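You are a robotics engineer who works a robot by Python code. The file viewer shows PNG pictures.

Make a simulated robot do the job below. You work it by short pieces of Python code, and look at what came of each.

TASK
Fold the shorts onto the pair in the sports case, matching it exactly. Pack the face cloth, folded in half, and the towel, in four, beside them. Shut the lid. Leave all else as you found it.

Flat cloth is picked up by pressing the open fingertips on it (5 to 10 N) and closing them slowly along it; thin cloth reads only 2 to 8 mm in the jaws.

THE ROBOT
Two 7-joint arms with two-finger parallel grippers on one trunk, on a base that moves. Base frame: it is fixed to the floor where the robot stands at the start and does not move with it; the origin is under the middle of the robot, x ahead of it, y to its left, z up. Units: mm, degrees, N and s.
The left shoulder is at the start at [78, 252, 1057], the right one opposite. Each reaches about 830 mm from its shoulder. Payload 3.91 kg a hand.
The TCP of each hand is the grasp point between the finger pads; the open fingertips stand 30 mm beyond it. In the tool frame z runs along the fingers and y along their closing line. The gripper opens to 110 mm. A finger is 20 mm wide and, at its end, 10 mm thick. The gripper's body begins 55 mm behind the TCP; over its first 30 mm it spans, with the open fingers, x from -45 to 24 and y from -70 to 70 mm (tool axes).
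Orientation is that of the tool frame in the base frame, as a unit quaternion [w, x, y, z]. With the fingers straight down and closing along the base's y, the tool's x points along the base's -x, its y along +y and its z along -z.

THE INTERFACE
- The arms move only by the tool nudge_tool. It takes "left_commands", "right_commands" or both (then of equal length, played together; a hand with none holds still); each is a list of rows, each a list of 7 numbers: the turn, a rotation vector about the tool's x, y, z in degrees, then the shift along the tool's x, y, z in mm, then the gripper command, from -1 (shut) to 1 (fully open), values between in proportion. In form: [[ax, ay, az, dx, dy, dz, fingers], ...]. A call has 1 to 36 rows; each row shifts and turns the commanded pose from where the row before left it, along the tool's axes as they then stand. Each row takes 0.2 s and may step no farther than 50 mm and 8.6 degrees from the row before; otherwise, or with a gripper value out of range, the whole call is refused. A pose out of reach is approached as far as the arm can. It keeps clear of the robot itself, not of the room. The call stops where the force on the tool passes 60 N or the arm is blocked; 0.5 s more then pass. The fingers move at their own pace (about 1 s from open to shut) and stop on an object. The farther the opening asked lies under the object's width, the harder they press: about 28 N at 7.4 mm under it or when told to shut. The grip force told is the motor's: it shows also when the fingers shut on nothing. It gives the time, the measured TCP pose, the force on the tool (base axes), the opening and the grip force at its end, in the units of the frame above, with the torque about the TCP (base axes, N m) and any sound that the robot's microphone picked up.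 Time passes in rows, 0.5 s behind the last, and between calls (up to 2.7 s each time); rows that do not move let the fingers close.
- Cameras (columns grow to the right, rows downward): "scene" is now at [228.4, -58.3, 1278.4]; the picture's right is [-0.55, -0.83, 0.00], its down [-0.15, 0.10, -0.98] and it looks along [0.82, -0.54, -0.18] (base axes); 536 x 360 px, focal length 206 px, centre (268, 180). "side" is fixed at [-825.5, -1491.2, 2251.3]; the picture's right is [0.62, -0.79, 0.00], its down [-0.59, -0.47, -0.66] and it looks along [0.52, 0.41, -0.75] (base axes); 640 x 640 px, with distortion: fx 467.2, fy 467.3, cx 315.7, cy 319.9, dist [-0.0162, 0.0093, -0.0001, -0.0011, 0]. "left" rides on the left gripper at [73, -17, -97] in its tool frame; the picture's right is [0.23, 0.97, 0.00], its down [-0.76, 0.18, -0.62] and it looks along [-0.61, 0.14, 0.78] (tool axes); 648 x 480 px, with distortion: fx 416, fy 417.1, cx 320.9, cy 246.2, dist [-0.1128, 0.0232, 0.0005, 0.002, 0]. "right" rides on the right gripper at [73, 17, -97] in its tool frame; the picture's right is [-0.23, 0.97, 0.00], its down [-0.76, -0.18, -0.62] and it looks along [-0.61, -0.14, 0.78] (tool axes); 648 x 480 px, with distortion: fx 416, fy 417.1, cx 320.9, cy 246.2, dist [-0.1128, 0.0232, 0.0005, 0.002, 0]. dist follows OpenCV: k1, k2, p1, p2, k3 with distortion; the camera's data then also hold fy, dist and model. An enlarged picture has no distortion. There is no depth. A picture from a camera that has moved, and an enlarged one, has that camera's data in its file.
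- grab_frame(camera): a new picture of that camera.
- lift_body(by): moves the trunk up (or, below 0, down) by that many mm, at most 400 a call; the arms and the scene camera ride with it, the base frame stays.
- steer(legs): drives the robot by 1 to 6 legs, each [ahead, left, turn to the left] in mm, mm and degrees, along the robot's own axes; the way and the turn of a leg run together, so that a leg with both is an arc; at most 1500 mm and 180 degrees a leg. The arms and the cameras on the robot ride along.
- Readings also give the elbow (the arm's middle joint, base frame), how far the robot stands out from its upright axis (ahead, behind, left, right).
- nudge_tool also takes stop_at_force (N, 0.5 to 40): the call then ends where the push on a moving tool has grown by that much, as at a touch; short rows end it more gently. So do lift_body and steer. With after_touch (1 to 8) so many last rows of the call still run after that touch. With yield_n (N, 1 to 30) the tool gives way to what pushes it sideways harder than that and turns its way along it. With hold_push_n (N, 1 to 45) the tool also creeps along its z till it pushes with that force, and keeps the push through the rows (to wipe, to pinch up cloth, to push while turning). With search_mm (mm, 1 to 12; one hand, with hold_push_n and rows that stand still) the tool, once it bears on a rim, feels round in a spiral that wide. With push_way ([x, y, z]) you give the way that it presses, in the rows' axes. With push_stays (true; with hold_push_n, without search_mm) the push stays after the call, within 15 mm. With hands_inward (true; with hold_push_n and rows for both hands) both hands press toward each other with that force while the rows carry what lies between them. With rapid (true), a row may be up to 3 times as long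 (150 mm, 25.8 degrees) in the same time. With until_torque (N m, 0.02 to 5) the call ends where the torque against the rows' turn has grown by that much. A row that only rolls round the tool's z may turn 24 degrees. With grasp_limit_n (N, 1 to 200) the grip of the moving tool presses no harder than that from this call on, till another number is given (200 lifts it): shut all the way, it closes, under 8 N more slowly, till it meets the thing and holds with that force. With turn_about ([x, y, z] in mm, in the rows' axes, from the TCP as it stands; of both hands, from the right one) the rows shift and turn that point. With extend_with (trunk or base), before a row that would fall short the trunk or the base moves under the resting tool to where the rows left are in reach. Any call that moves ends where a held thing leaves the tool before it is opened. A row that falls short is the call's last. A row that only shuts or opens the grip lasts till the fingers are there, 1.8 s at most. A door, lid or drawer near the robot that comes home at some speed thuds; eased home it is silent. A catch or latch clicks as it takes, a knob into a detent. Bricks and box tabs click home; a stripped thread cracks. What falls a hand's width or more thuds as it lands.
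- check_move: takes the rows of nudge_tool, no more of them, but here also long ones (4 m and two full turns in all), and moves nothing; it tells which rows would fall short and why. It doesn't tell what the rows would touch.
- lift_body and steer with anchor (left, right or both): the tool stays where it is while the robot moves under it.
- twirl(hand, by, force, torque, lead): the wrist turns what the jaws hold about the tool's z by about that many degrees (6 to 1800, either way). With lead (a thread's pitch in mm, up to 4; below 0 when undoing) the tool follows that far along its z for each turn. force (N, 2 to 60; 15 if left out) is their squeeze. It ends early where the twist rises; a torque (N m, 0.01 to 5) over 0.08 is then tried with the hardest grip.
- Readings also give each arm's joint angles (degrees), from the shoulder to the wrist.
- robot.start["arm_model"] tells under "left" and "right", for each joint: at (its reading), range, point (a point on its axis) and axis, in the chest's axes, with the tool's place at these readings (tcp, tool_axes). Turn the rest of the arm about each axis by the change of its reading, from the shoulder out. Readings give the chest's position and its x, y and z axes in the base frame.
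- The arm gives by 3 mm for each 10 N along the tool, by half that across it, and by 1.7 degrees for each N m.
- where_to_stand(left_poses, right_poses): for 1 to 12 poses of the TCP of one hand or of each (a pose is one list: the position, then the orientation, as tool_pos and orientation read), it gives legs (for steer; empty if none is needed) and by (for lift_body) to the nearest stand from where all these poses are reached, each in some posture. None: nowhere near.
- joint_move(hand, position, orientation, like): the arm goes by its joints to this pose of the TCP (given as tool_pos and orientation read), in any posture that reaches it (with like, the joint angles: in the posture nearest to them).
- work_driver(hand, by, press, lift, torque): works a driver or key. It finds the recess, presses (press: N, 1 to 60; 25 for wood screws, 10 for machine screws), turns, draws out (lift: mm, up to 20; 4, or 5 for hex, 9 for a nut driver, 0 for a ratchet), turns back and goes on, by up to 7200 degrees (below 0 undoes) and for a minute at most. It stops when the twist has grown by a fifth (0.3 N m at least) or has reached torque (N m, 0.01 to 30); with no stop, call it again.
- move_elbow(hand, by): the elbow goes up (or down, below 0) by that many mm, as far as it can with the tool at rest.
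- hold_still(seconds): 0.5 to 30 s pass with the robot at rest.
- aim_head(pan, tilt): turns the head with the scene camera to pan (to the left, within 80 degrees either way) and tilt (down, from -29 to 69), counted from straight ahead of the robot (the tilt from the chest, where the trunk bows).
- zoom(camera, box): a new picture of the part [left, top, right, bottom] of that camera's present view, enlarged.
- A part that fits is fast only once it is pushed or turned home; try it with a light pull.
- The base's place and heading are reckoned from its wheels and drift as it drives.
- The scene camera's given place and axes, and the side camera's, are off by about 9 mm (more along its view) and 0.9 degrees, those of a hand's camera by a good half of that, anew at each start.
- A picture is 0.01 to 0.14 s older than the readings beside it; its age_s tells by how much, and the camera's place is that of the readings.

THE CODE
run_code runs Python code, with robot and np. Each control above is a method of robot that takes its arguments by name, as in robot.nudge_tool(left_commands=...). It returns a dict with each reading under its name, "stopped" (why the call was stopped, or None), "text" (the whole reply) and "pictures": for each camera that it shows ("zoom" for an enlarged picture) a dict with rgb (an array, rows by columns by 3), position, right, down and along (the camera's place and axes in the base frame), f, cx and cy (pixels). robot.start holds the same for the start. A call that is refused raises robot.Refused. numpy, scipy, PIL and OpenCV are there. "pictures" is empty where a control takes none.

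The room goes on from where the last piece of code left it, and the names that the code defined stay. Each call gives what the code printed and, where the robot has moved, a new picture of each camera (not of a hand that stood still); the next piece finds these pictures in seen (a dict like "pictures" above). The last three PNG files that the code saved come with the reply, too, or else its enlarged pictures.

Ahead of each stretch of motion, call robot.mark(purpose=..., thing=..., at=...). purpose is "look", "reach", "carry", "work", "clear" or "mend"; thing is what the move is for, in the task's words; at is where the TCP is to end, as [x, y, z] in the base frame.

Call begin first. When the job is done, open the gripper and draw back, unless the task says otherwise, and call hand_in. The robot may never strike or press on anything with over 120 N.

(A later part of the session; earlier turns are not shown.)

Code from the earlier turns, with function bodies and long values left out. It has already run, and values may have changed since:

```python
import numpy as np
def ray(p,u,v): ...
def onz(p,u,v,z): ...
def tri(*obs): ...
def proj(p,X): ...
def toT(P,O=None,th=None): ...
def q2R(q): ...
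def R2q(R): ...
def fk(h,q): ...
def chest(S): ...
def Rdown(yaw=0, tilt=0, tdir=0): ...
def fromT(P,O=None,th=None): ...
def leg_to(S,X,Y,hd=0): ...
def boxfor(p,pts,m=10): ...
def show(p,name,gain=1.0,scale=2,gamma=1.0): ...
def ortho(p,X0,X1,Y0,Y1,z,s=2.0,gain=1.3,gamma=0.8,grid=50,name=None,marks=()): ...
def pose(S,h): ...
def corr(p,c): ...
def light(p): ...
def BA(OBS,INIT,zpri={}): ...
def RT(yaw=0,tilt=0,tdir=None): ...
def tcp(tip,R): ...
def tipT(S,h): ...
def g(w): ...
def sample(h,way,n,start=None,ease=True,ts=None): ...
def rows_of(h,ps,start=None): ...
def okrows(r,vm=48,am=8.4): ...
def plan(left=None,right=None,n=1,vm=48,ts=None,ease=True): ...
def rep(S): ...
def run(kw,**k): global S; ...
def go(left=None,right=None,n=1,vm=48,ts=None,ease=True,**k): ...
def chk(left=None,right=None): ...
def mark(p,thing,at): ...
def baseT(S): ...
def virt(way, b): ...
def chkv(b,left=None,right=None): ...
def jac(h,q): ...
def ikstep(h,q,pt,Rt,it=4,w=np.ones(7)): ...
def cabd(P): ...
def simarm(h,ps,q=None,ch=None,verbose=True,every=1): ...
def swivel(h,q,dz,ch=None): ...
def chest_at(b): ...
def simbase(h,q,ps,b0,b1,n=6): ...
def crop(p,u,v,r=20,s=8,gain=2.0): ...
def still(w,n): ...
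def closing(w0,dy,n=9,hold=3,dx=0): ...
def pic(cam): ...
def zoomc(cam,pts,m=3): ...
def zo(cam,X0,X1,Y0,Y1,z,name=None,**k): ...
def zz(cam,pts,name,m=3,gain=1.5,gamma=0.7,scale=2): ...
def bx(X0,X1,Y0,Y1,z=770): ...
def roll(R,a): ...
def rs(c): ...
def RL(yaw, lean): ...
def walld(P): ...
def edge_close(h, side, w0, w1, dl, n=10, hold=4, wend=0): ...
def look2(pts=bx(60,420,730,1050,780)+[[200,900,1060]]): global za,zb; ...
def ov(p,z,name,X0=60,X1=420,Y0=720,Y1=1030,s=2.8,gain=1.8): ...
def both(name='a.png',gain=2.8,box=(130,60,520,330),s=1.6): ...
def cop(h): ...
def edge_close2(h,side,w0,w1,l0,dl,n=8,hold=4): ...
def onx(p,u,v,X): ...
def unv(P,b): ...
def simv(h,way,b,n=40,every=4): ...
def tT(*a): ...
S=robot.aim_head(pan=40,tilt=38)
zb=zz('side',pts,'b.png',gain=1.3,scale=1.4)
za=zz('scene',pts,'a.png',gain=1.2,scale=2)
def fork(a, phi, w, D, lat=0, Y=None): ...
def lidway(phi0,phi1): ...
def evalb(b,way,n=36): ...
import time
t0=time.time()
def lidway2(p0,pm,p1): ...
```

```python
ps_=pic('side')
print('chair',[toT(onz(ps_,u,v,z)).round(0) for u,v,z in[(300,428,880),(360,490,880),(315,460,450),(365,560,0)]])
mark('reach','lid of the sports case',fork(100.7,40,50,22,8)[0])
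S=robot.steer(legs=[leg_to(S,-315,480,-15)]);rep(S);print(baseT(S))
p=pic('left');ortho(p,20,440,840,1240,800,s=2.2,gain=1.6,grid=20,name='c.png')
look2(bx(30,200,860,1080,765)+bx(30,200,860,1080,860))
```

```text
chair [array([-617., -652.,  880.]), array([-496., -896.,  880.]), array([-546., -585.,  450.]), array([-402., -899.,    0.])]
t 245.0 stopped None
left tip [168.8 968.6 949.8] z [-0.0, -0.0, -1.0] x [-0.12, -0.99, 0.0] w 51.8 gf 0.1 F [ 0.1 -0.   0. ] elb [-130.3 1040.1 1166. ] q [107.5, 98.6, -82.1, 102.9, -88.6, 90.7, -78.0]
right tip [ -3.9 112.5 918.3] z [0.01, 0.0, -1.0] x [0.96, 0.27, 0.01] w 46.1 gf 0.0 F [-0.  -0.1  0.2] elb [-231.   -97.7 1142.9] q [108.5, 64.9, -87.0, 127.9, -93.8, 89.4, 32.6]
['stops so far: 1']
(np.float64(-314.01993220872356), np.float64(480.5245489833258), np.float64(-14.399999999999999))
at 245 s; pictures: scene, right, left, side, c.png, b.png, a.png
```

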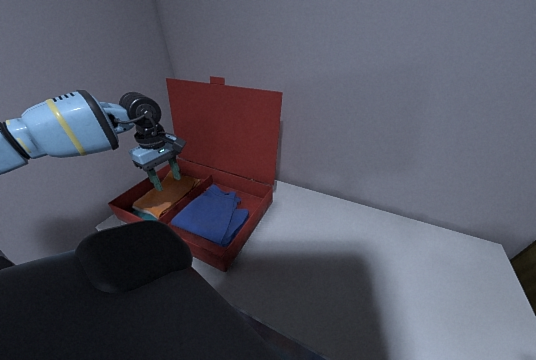

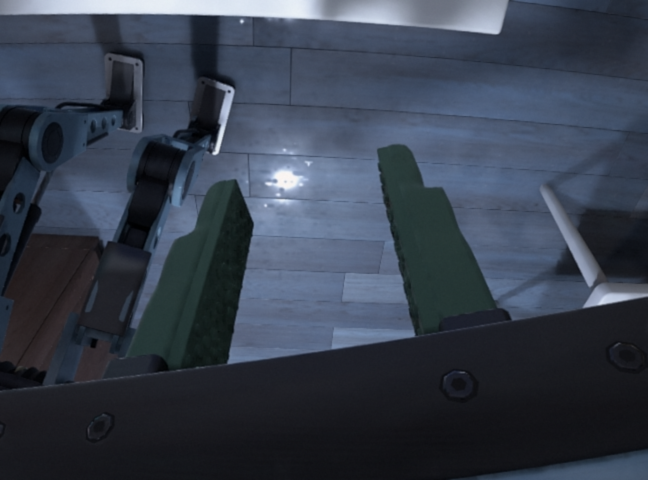

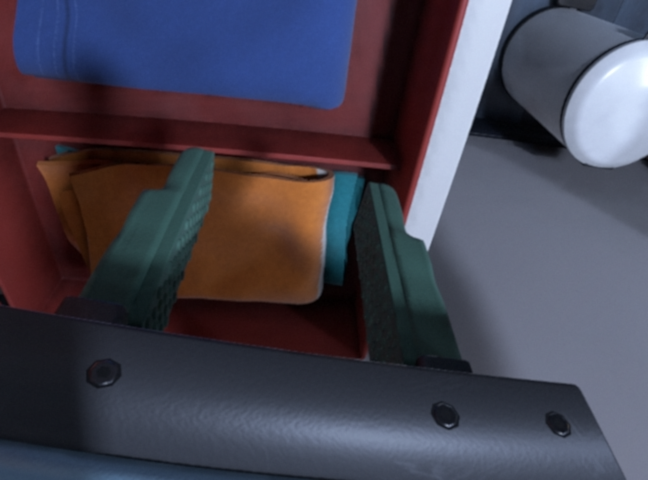

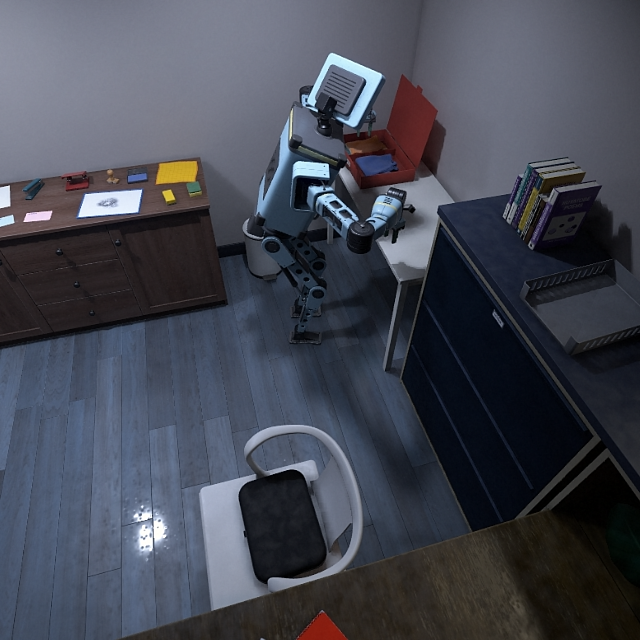

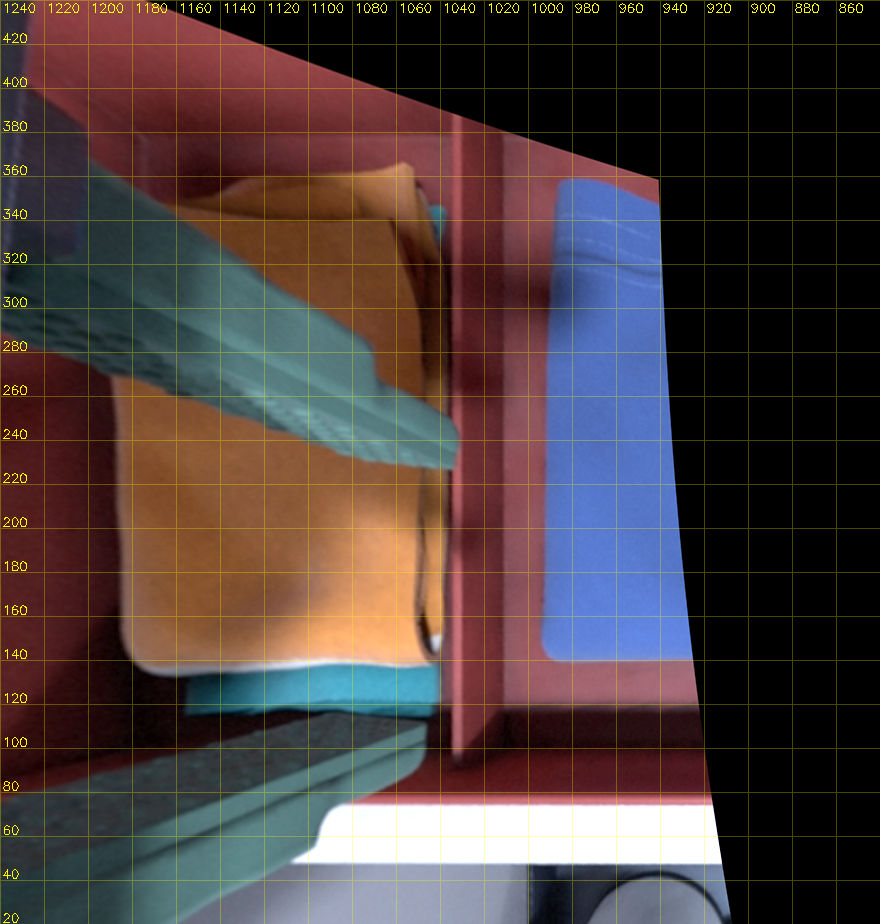

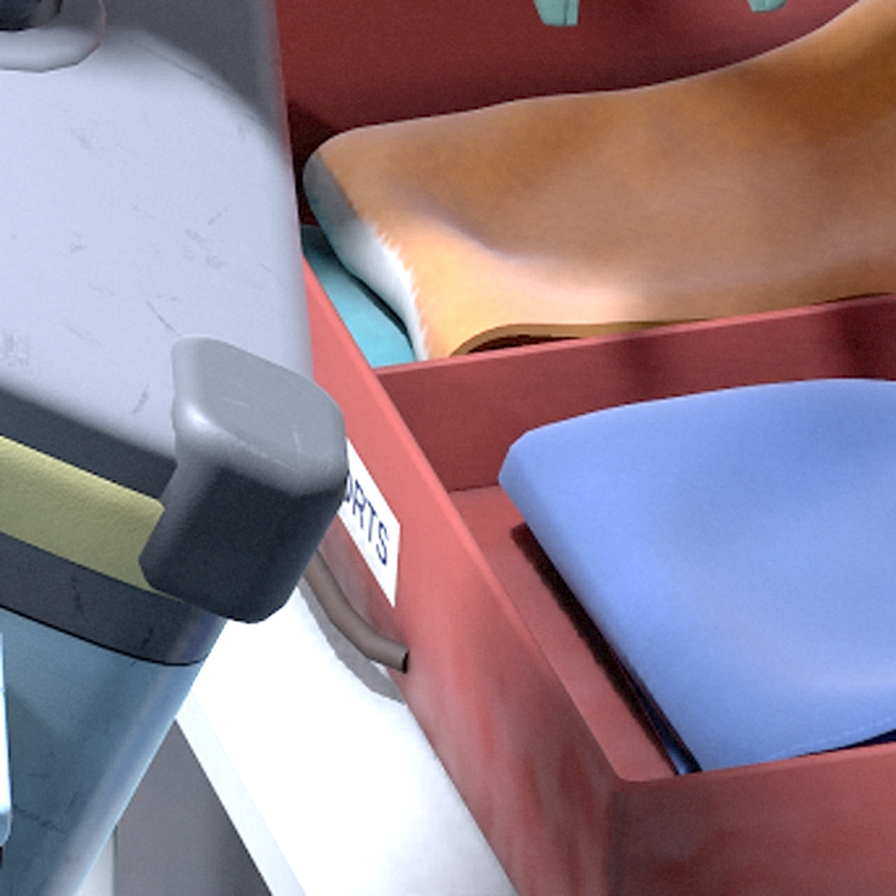

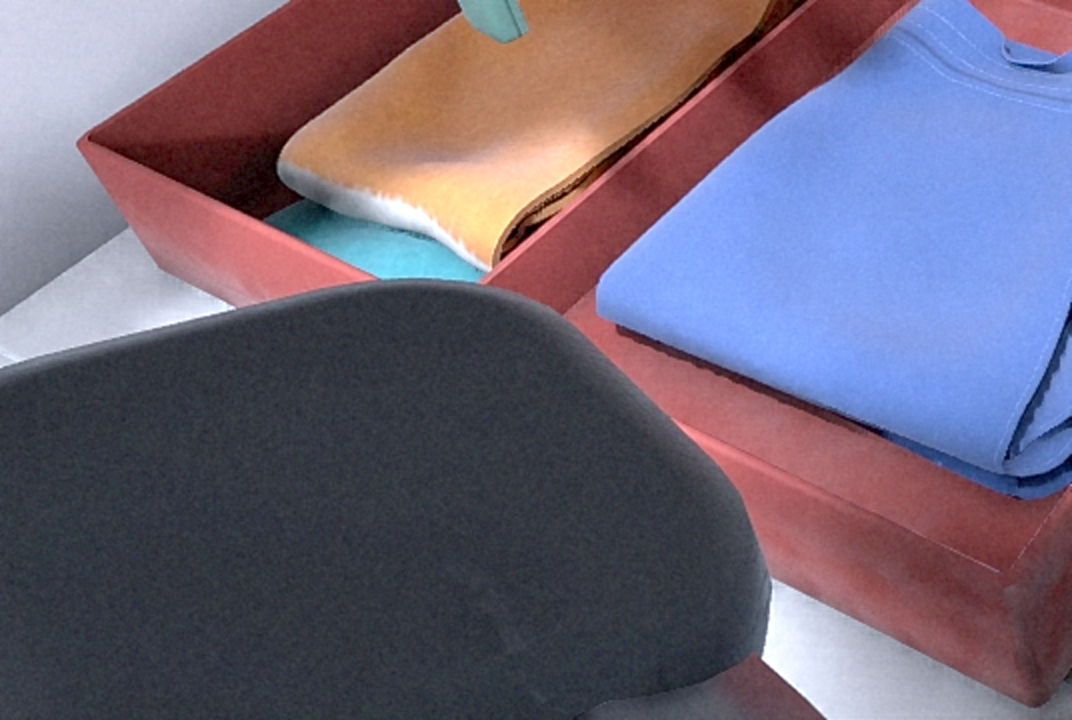

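```python
W=[([250,972,1080],RL(87,20),52),([370,976,1190],RL(90,36),52),fork(100.7,40,52,-42,8)]
kw=plan(left=W,n=14);t=robot.check_move(**kw)['text'];print(t,W[-1][0])
assert 'every row' in t
mark('reach','lid of the sports case',fork(100.7,40,50,22,8)[0]);run(kw)
p=pic('left');show(p,'c.png',1.5,1.5,0.7)
look2(bx(400,520,900,1050,1120)+bx(400,520,900,1050,1260))
```

```text
every row is in reach [np.float64(442.7438805408521), 976.0, np.float64(1206.0503677445083)]
t 248.4 stopped None
left tip [ 442.4  976.8 1206.6] z [0.64, 0.0, -0.77] x [0.0, -1.0, -0.0] w 51.8 gf 0.0 F [-1.  -0.2 -0.3] elb [  40.4  942.7 1213.9] q [127.9, 62.2, -63.0, 51.6, -110.9, 83.8, -90.9]
right tip [ -4.  112.8 918.5] z [0.01, 0.0, -1.0] x [0.96, 0.27, 0.01] w 46.1 gf 0.1 F [ 0.2 -0.1  0.1] elb [-231.   -97.7 1142.9] q [108.4, 64.9, -87.0, 127.9, -93.8, 89.4, 32.6]
["left joints allow a turn about the tool's z of: [80.0, -270.0]", 'stops so far: 1']
at 248 s; pictures: scene, left, side, c.png, b.png, a.png
```

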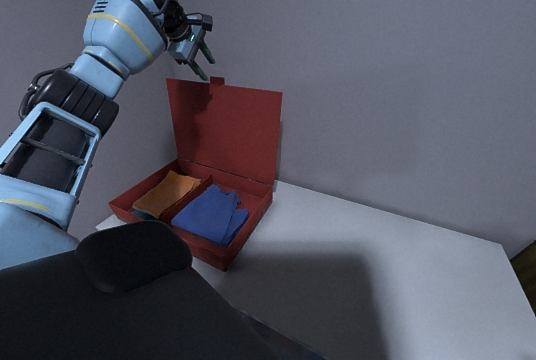

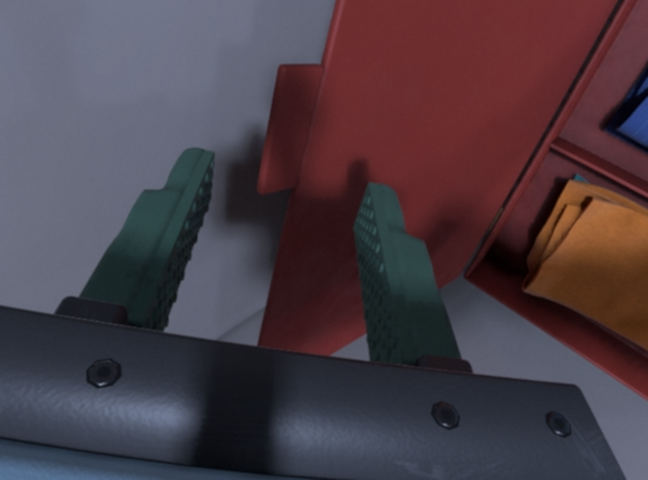

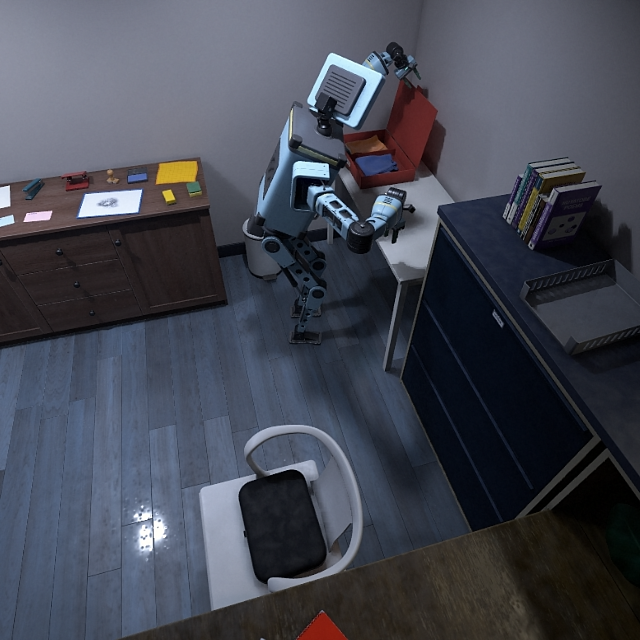

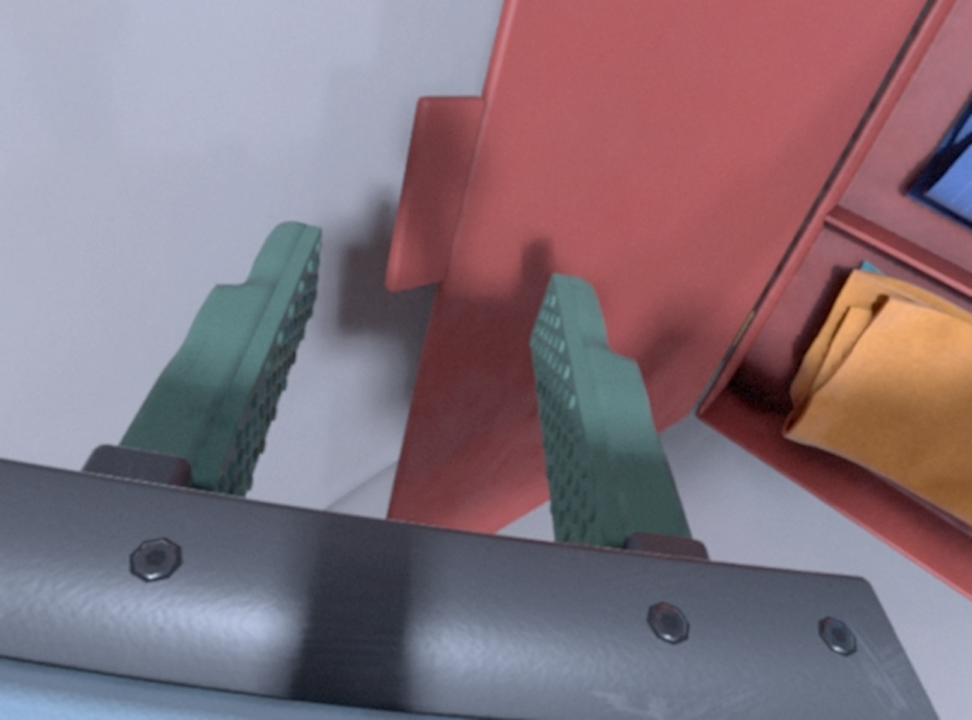

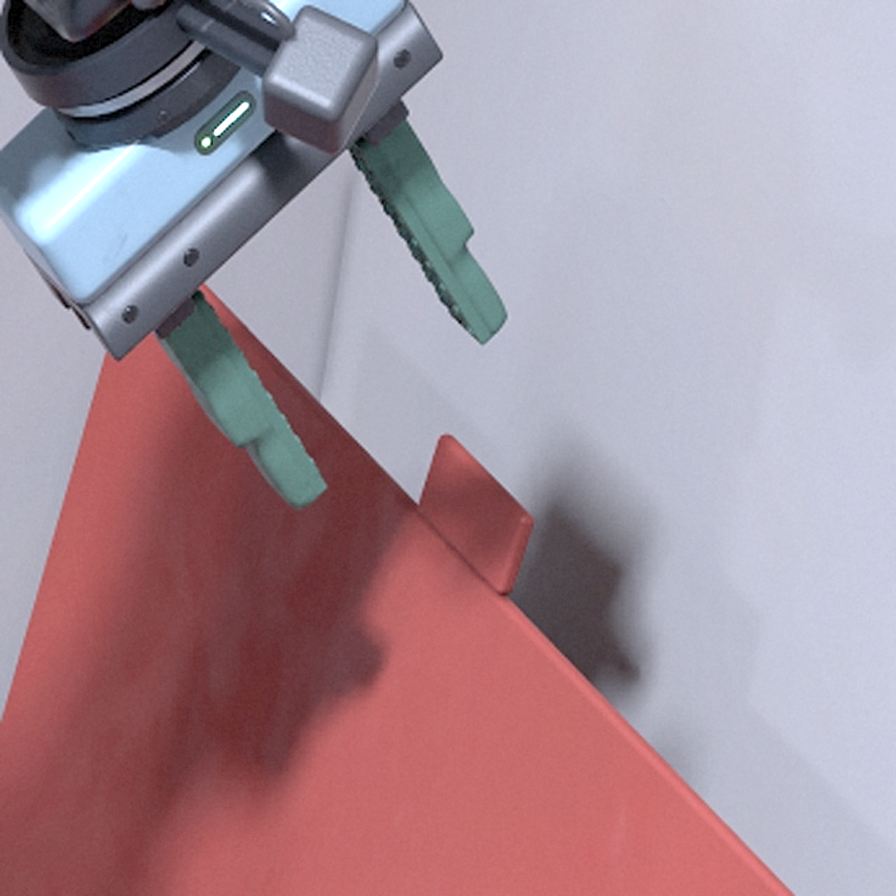

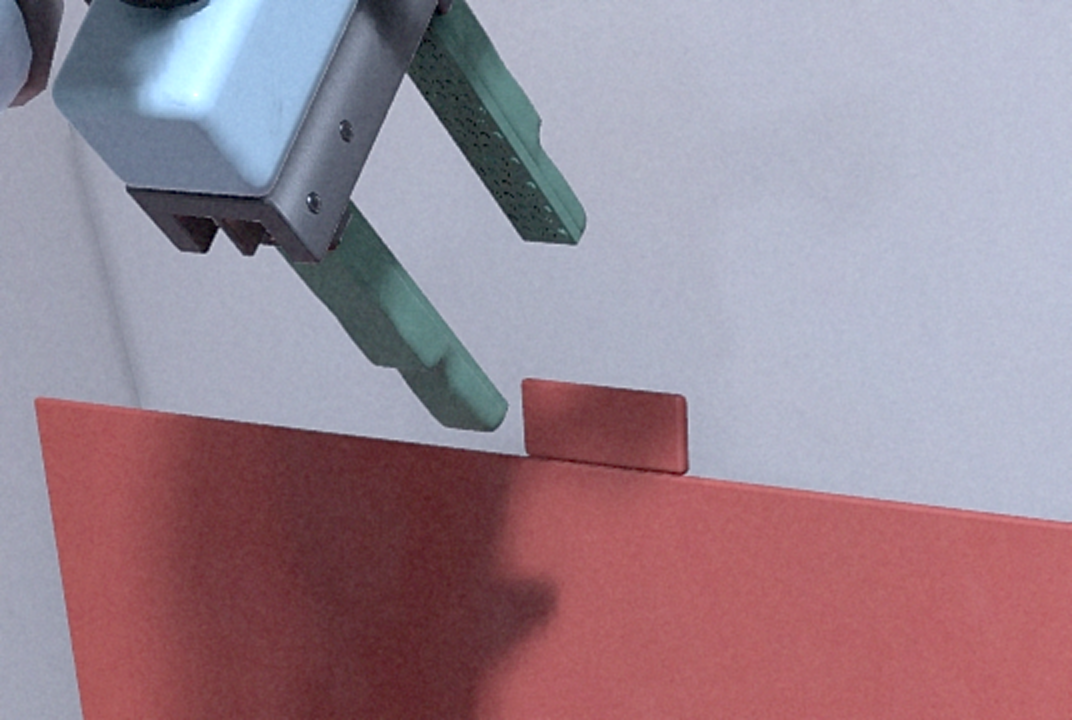

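```python
print('tabTR s/s',tT((zb,531/1.4,520/1.4),(za,685/2,397/2)))
print('tabTL s/s',tT((zb,446/1.4,436/1.4),(za,525/2,380/2)))
print('tabTR l/side',tT((p,420/1.5,99/1.5),(zb,531/1.4,520/1.4)),'l/scene',tT((p,420/1.5,99/1.5),(za,685/2,397/2)))
print('tabTL l/side',tT((p,389/1.5,288/1.5),(zb,446/1.4,436/1.4)),'l/scene',tT((p,389/1.5,288/1.5),(za,525/2,380/2)))
t,R=pose(S,'left')
for nm,s,a_,b_,c_ in[('upper',-1,(486,344),(577,244),(320,229)),('lower',1,(326,488),(507,404),(553,275))]:
    print(nm,'true',toT(t+R@np.array([10,s*25.9,30])),'s/s',tT((zb,a_[0]/1.4,a_[1]/1.4),(za,b_[0]/2,b_[1]/2)),'l/side',tT((p,c_[0]/1.5,c_[1]/1.5),(zb,a_[0]/1.4,a_[1]/1.4)))
print('hinge',toT(onz(p,748/1.5,322/1.5,841)),'rim corner',toT(onz(p,700/1.5,413/1.5,841)))
zl=zz('left',bx(290,400,1030,1205,770)+bx(290,400,1030,1205,820),'c.png',gain=1.3,scale=1.4)
```

```text
tabTR s/s (array([ 478.8,  950.3, 1178.2]), [0.4, 0.4])
tabTL s/s (array([ 479.3, 1010. , 1177.6]), [0.2, 0.2])
tabTR l/side (array([ 478.9,  949.3, 1179.6]), [0.9, 0.9]) l/scene (array([ 481.1,  950.7, 1177.7]), [0.9, 0.9])
tabTL l/side (array([ 479.2, 1008.8, 1178.7]), [0.7, 0.7]) l/scene (array([ 481.2, 1010.9, 1177. ]), [0.5, 0.5])
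upper true [ 462.3  966.8 1223.2] s/s (array([ 467.5,  973. , 1218.5]), [0.2, 0.2]) l/side (array([ 467. ,  971.5, 1219.8]), [0.6, 0.6])
lower true [ 422.5  966.8 1189.9] s/s (array([ 423.8,  970.9, 1185. ]), [0.1, 0.1]) l/side (array([ 424.4,  971.2, 1185. ]), [0.5, 0.5])
hinge [ 414.7 1113.8  841. ] rim corner [ 410.  1207.4  841. ]
at 248 s; pictures: c.png
```

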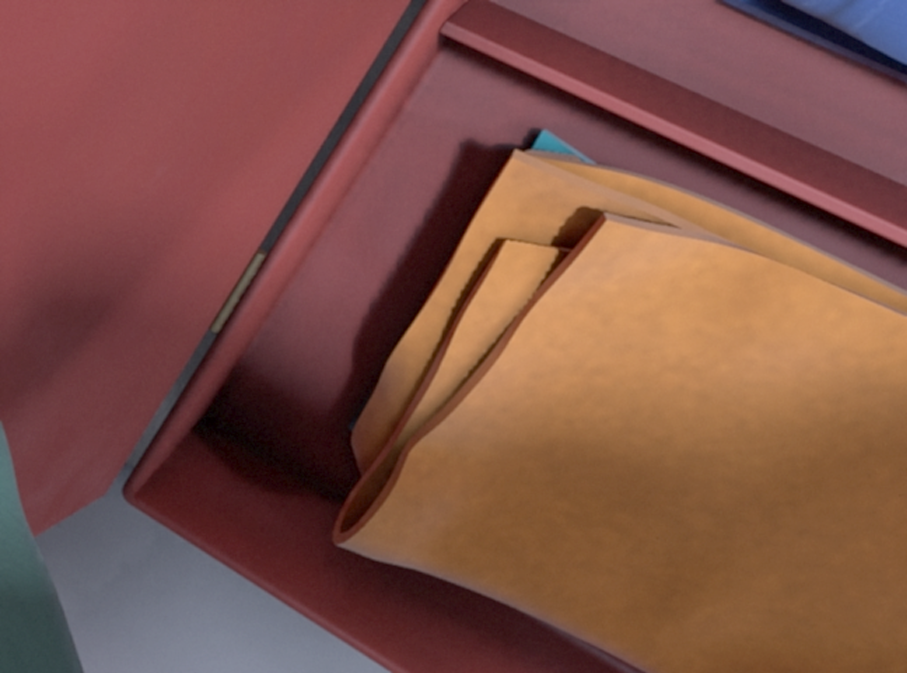

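```python
ortho(zl,280,410,1020,1215,788,s=5,gain=1.5,grid=20,name='c.png')
z2=zz('left',bx(330,385,1110,1205,770)+bx(330,385,1110,1205,820),'b.png',gain=2.2,scale=1.4)
print(toT(zl['position']))
```

```text
[ 369.   901.5 1306.3]
at 248 s; pictures: c.png, b.png
```

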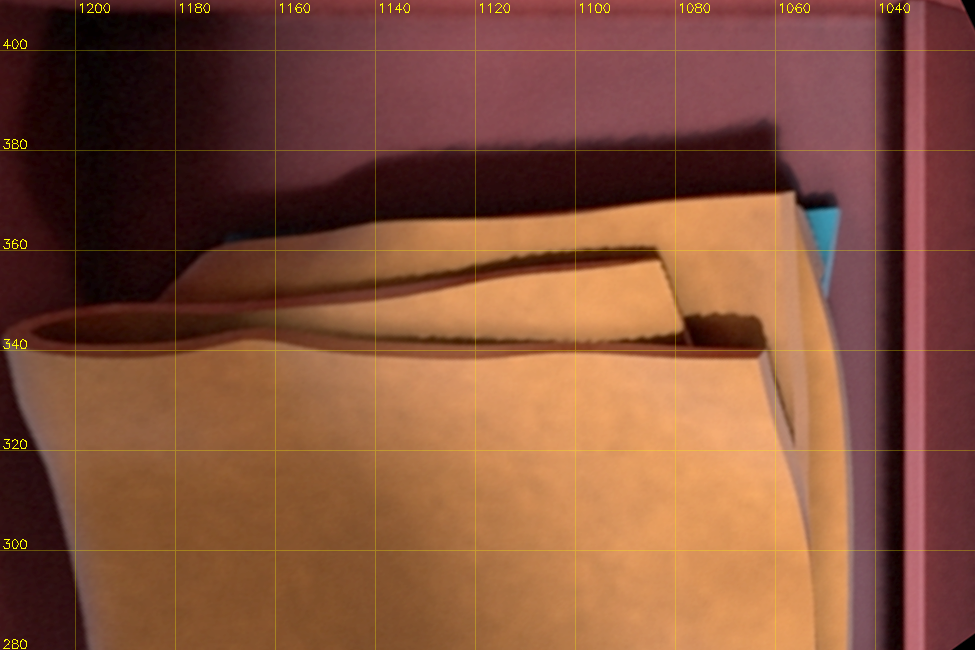

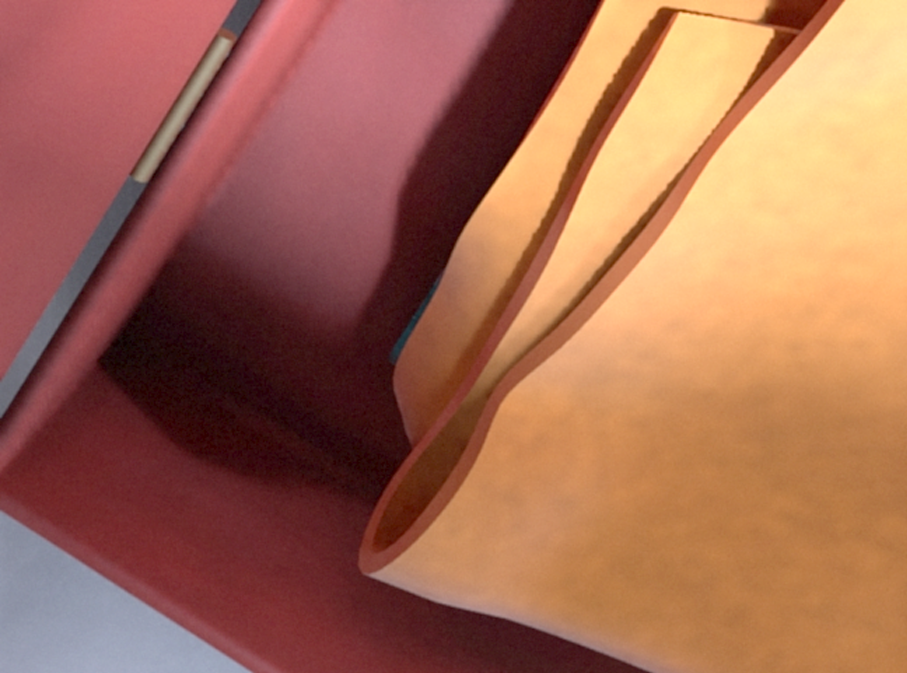

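```python
HG=np.array([413.,842.]);RTAB=345.;YT=976.
def lidpose(a):
    phi=np.interp(a,[0,30,60,101],[53,44,40,40]);d=np.radians(phi-(90-a))
    D=np.interp(a,[0,8,25,80,101],[16,16,24,24,22]);w=np.interp(a,[0,30,70,90,101],[34,34,34,42,48])
    if a>=88: lat=w/2-2
    elif d>0: lat=min((D*np.sin(d)+2)/np.cos(d)-w/2+np.interp(a,[70,88],[0,10]),w/2-2)
    else: lat=-w/2+2
    return fork(a,phi,w,D,lat)
for a in (100.7,95,90,85,80,70,60,50,40,30,20,10,5,0): print(a,np.round(lidpose(a)[0],1),round(lidpose(a)[2]))
W=[fork(100.7,40,52,-12,14),fork(100.7,40,52,21,15)]+[lidpose(a) for a in (98,94,89,83,77)]
kw=plan(left=W,n=18,ts=[0,3,7,10,12,14,16,18.5],ease=False);t=robot.check_move(**kw)['text'];print(t)
assert 'every row' in t
mark('work','lid of the sports case',lidpose(0)[0]);run(kw)
p=pic('left');show(p,'c.png',1.5,1.5,0.7)
look2(bx(260,420,900,1050,1100)+bx(260,420,900,1050,1260))
```

```text
100.7 [ 474.4  976.  1150. ] 48
95 [ 442.   976.  1155.3] 45
90 [ 413.3  976.  1157.1] 42
85 [ 392.5  976.  1163. ] 40
80 [ 366.4  976.  1161.6] 38
70 [ 315.1  976.  1151.8] 34
60 [ 264.2  976.  1129.3] 34
50 [ 217.9  976.  1097.8] 34
40 [ 176.   976.  1056.3] 34
30 [ 141.7  976.  1007.7] 34
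20 [114.9 976.  956.2] 34
10 [ 95.9 976.  902.5] 34
5 [ 91.2 976.  873.8] 34
0 [ 89.8 976.  844.4] 34
every row is in reach
t 252.6 stopped None
left tip [ 350.9  976.4 1159. ] z [0.65, -0.01, -0.76] x [-0.01, -1.0, 0.0] w 37.9 gf 0.3 F [-1.3  0.2 -0.2] elb [ -56.6 1016.1 1173.9] q [114.8, 84.4, -60.1, 85.3, -101.8, 80.7, -77.4]
right tip [ -3.7 112.6 918.3] z [0.01, 0.0, -1.0] x [0.96, 0.27, 0.01] w 46.1 gf 0.0 F [0.2 0.  0. ] elb [-231.   -97.7 1142.9] q [108.4, 64.9, -87.0, 127.9, -93.8, 89.4, 32.6]
["left joints allow a turn about the tool's z of: [90.0, -250.0]", 'stops so far: 1']
at 253 s; pictures: scene, left, side, c.png, b.png, a.png
```

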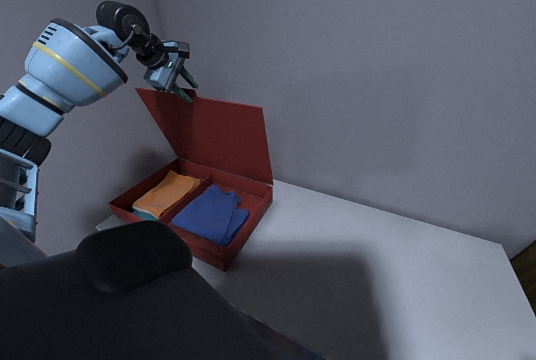

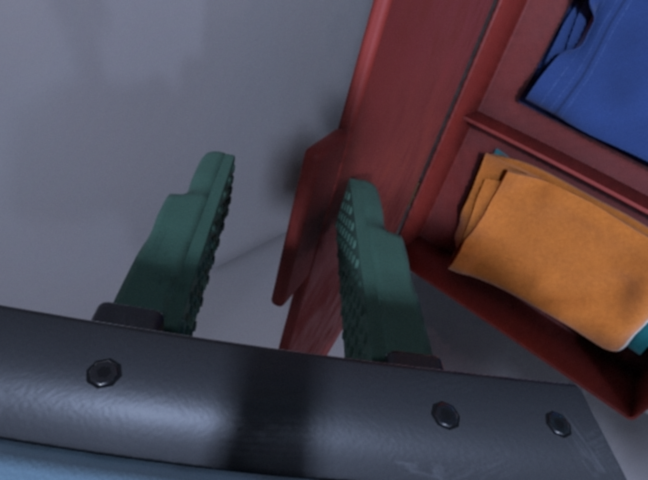

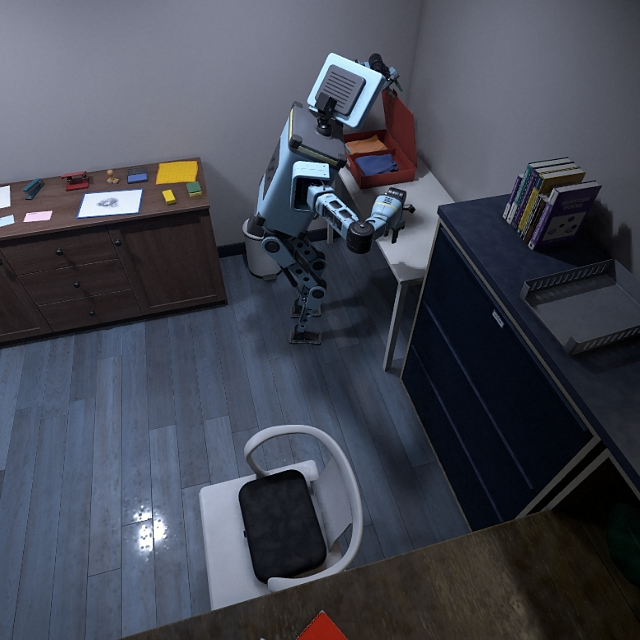

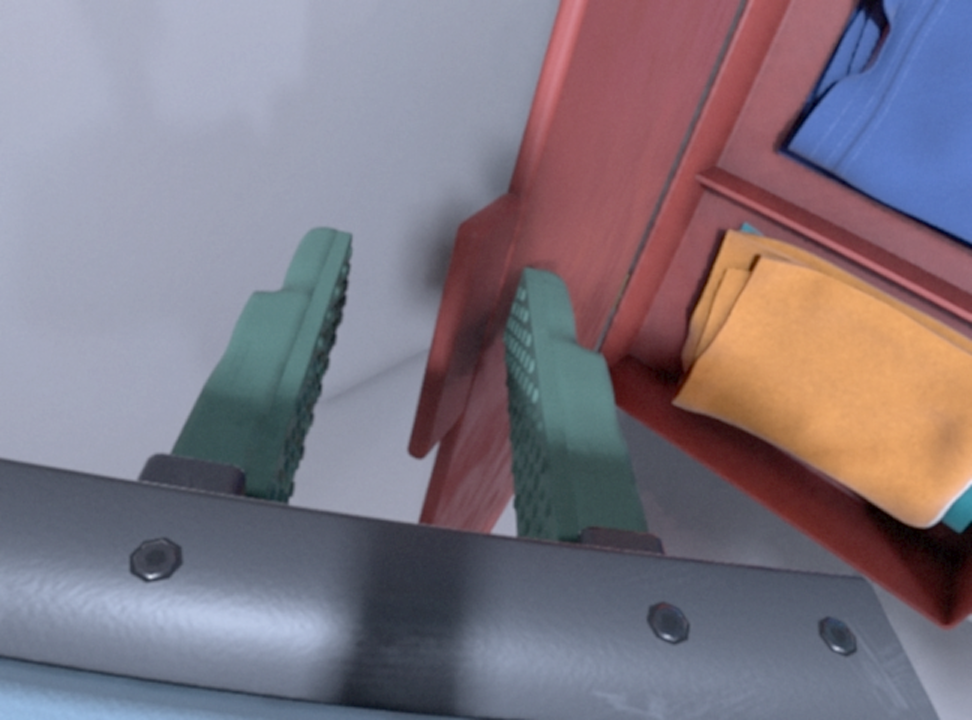

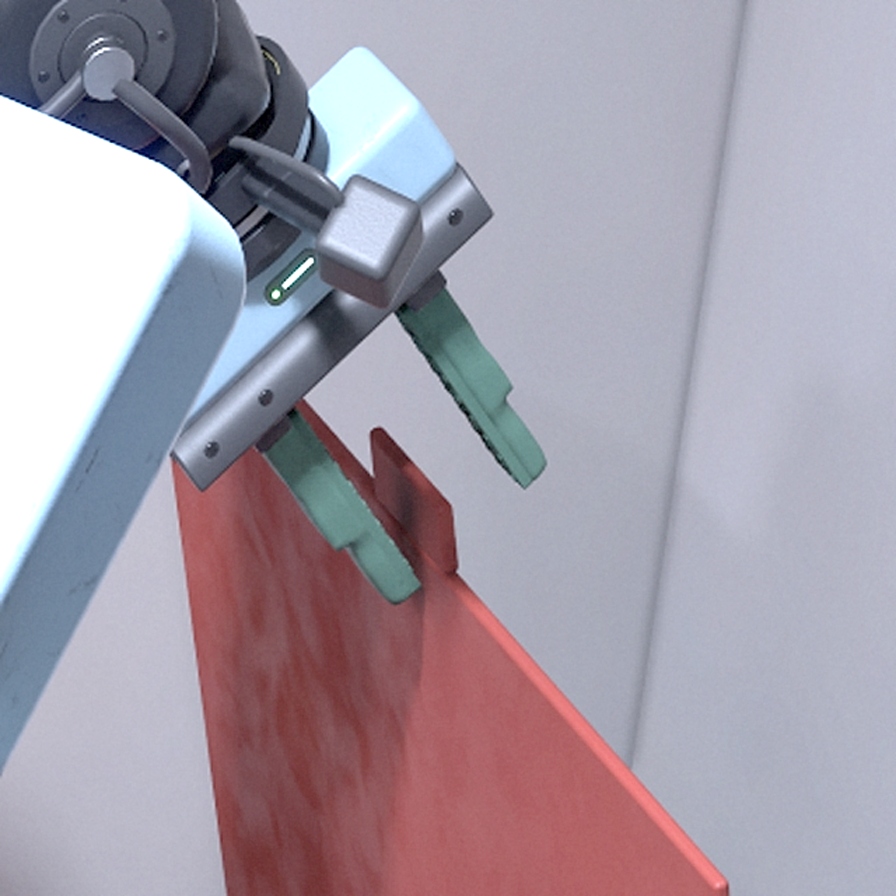

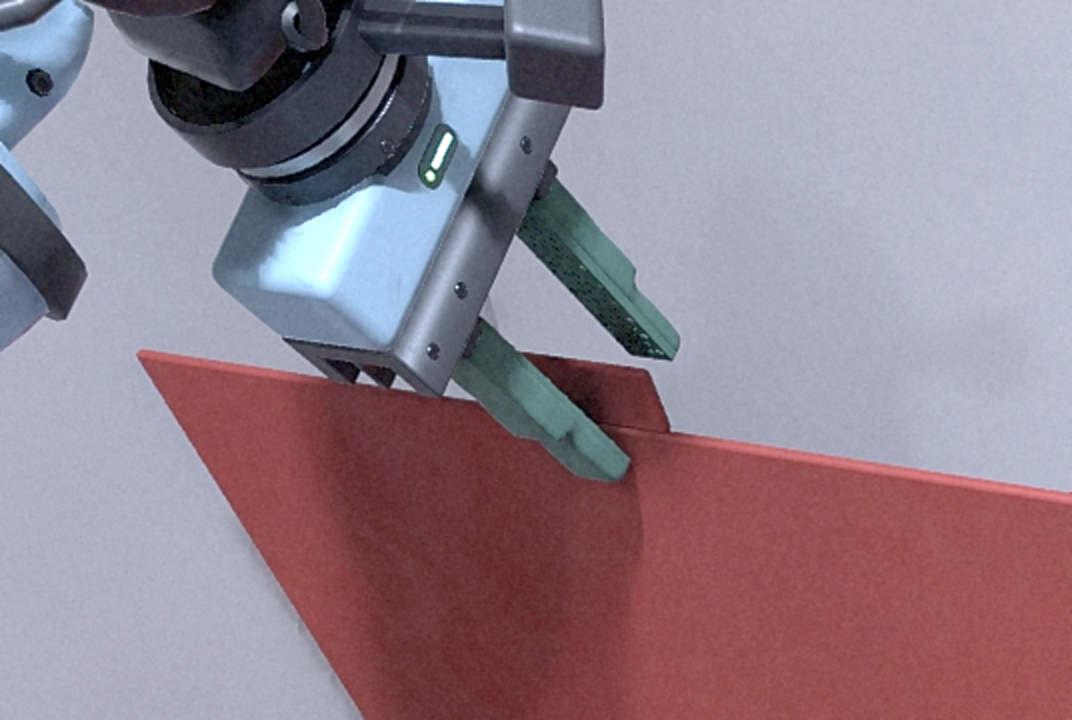

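```python
A=[70,62,54,46,38,30,22,15,10]
W=[lidpose(a) for a in A]
kw=plan(left=W,n=24);t=robot.check_move(**kw)['text'];print(t)
assert 'every row' in t
run(kw)
p=pic('left');show(p,'c.png',1.5,1.5,0.7)
look2(bx(20,200,900,1050,780)+bx(20,200,900,1050,960))
```

```text
every row is in reach
t 257.7 stopped None
left tip [ 95.6 974.2 902.6] z [0.76, 0.0, -0.65] x [0.01, -1.0, 0.0] w 35.3 gf 1.0 F [-1.4  0.4 -3. ] elb [-369.9  995.4 1123.9] q [119.8, 141.1, -115.5, 133.2, -124.5, 28.4, -69.3]
right tip [ -3.6 112.8 918.6] z [0.01, 0.0, -1.0] x [0.96, 0.27, 0.01] w 46.1 gf 0.0 F [-0.1  0.1  0.5] elb [-231.   -97.4 1142. ] q [108.6, 65.0, -86.9, 127.9, -93.7, 89.5, 32.6]
["left joints allow a turn about the tool's z of: [150.0, -250.0]", 'stops so far: 1']
at 258 s; pictures: scene, left, side, c.png, b.png, a.png
```

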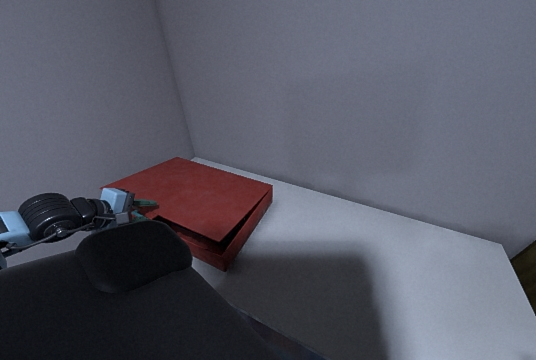

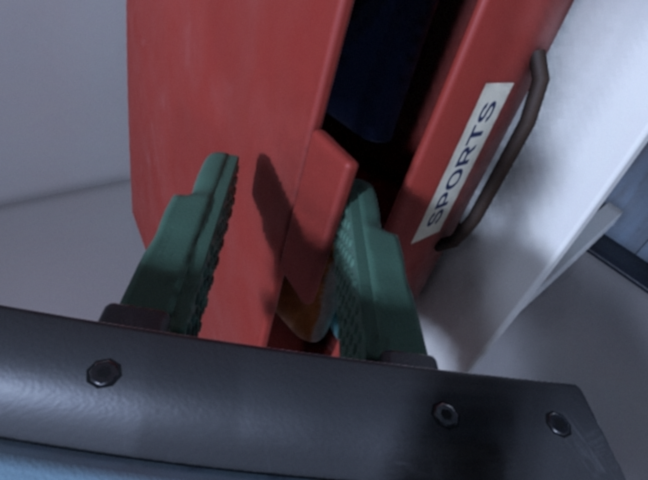

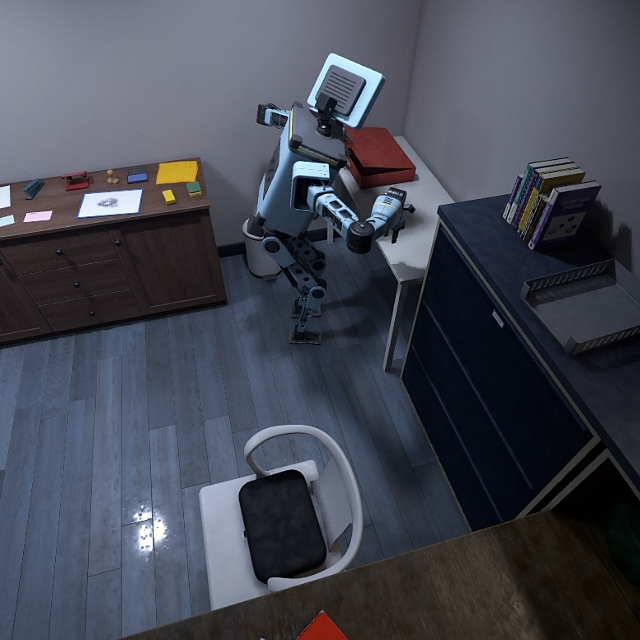

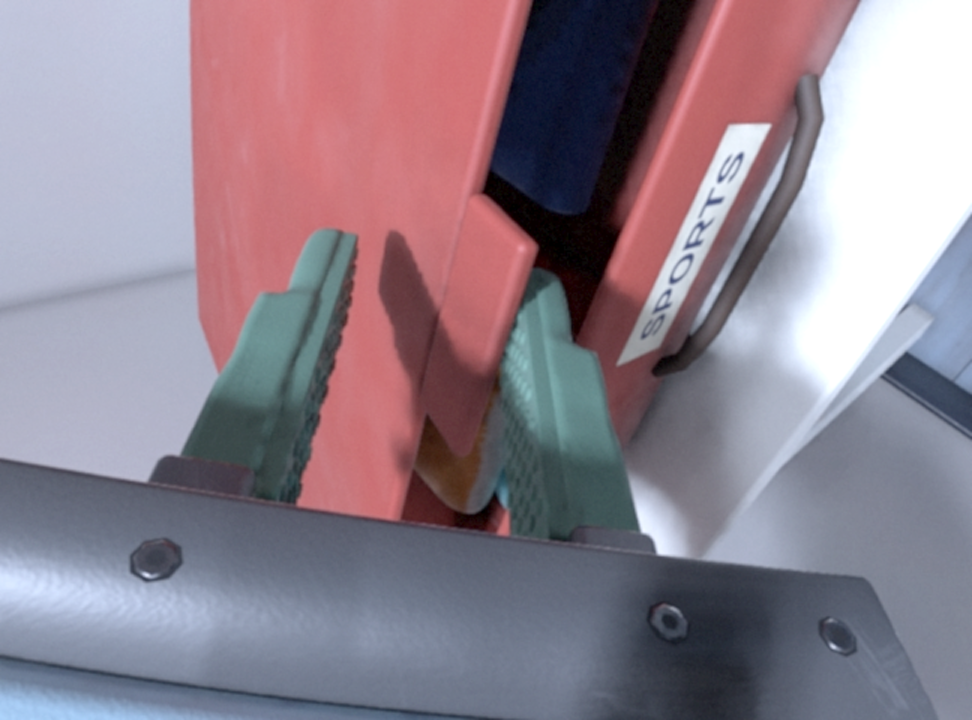

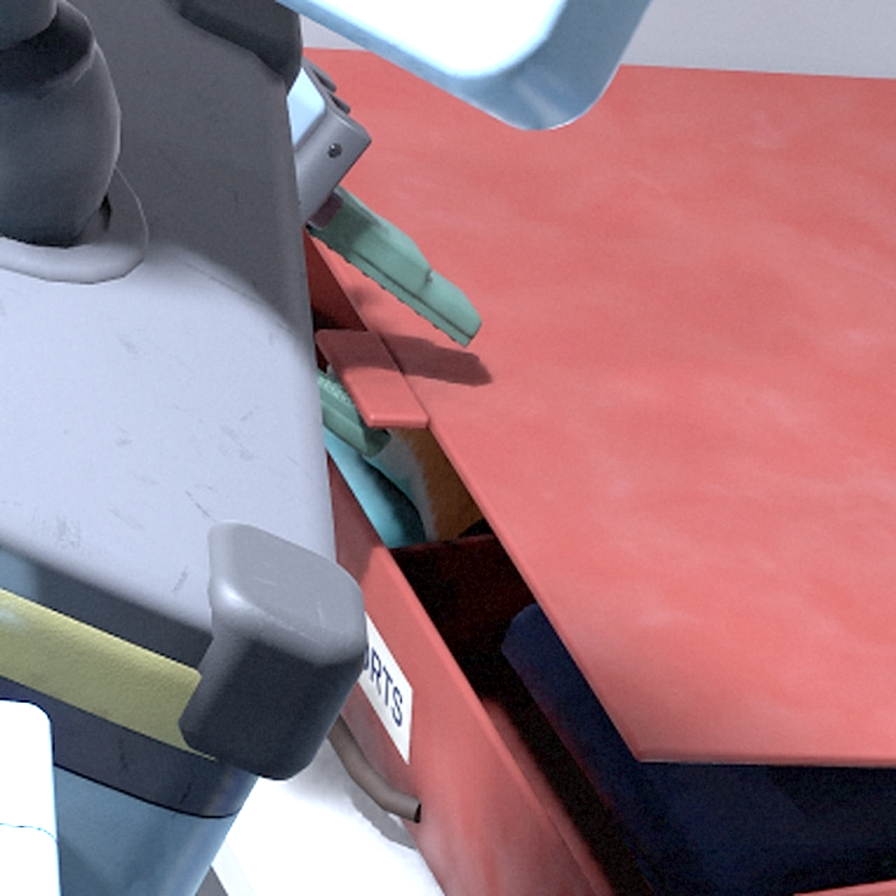

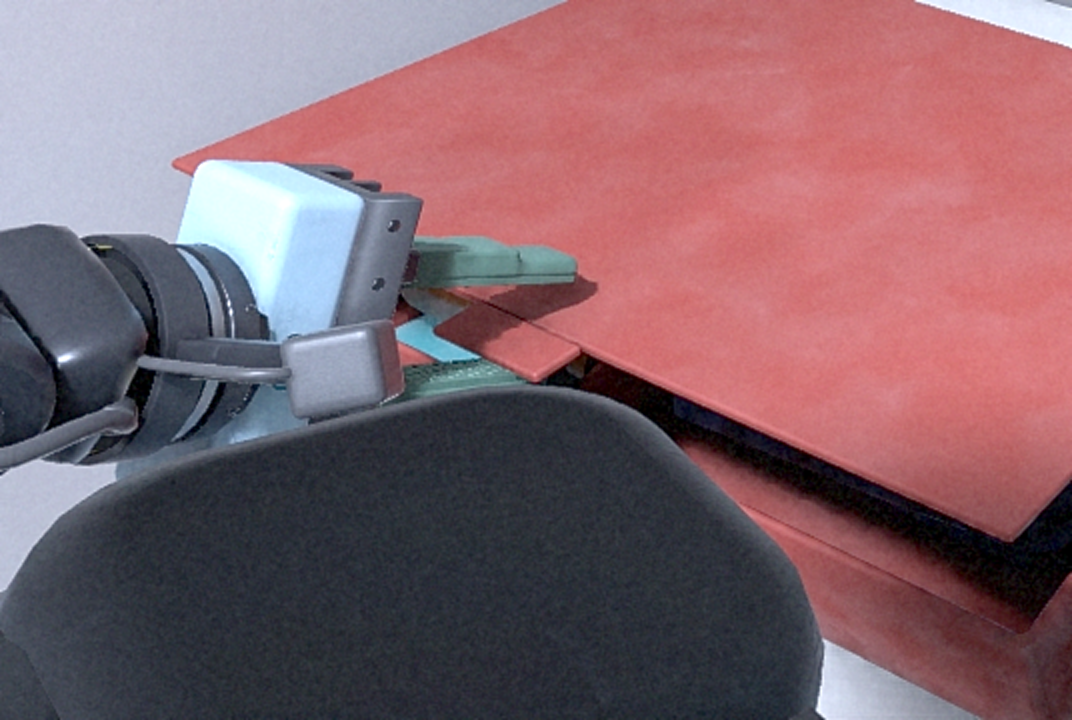

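```python
P0=np.array(lidpose(0)[0])
W=[lidpose(5),lidpose(2),lidpose(0),(P0+[-1,0,-4],RL(90,53),36),(P0+[-4,0,-5],RL(90,53),52)]
kw=plan(left=W,n=18,ts=[0,4,8,13,16,18],ease=False);t=robot.check_move(**kw)['text'];print(t)
assert 'every row' in t
mark('work','lid of the sports case',P0);run(kw);print(S['text'][-400:])
p=pic('left');show(p,'c.png',1.5,1.5,0.7)
look2(bx(20,420,720,1220,780)+bx(20,420,720,1220,880))
```

```text
every row is in reach
t 261.5 stopped None
left tip [ 86.5 976.2 839.7] z [0.8, 0.0, -0.6] x [-0.0, -1.0, -0.0] w 51.8 gf 0.1 F [-1.  -0.1 -0.7] elb [-374.9  985.4 1089. ] q [126.4, 142.8, -130.5, 127.0, -137.3, 18.4, -68.5]
right tip [ -3.8 112.6 918.3] z [0.01, 0.0, -1.0] x [0.96, 0.27, 0.01] w 46.1 gf 0.0 F [-0.1 -0.1  0.3] elb [-231.1  -97.4 1142.9] q [108.5, 64.9, -87.0, 127.9, -93.8, 89.4, 32.6]
["left joints allow a turn about the tool's z of: [130.0, -250.0]", 'stops so far: 1']
elbow: [366.0, -793.0, 1142.9]
left joints allow a turn about the tool's z of: [130.0, -250.0]
trunk travel left (down, up): [-421.0, 94.0]
robot x, y, heading: [643.7, -279.6, -51.0]
stands out: [490.0, 280.0, 610.0, 610.0]
chest position: [669.8, -308.8, 1167.3]
chest axes: [[0.5716, -0.7071, -0.4162], [0.7777, 0.6287, 0.0], [0.2617, -0.3237, 0.9093]]
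head pan, tilt: [39.9, 37.9]
stops so far: 1
at 262 s; pictures: scene, left, side, c.png, b.png, a.png
```

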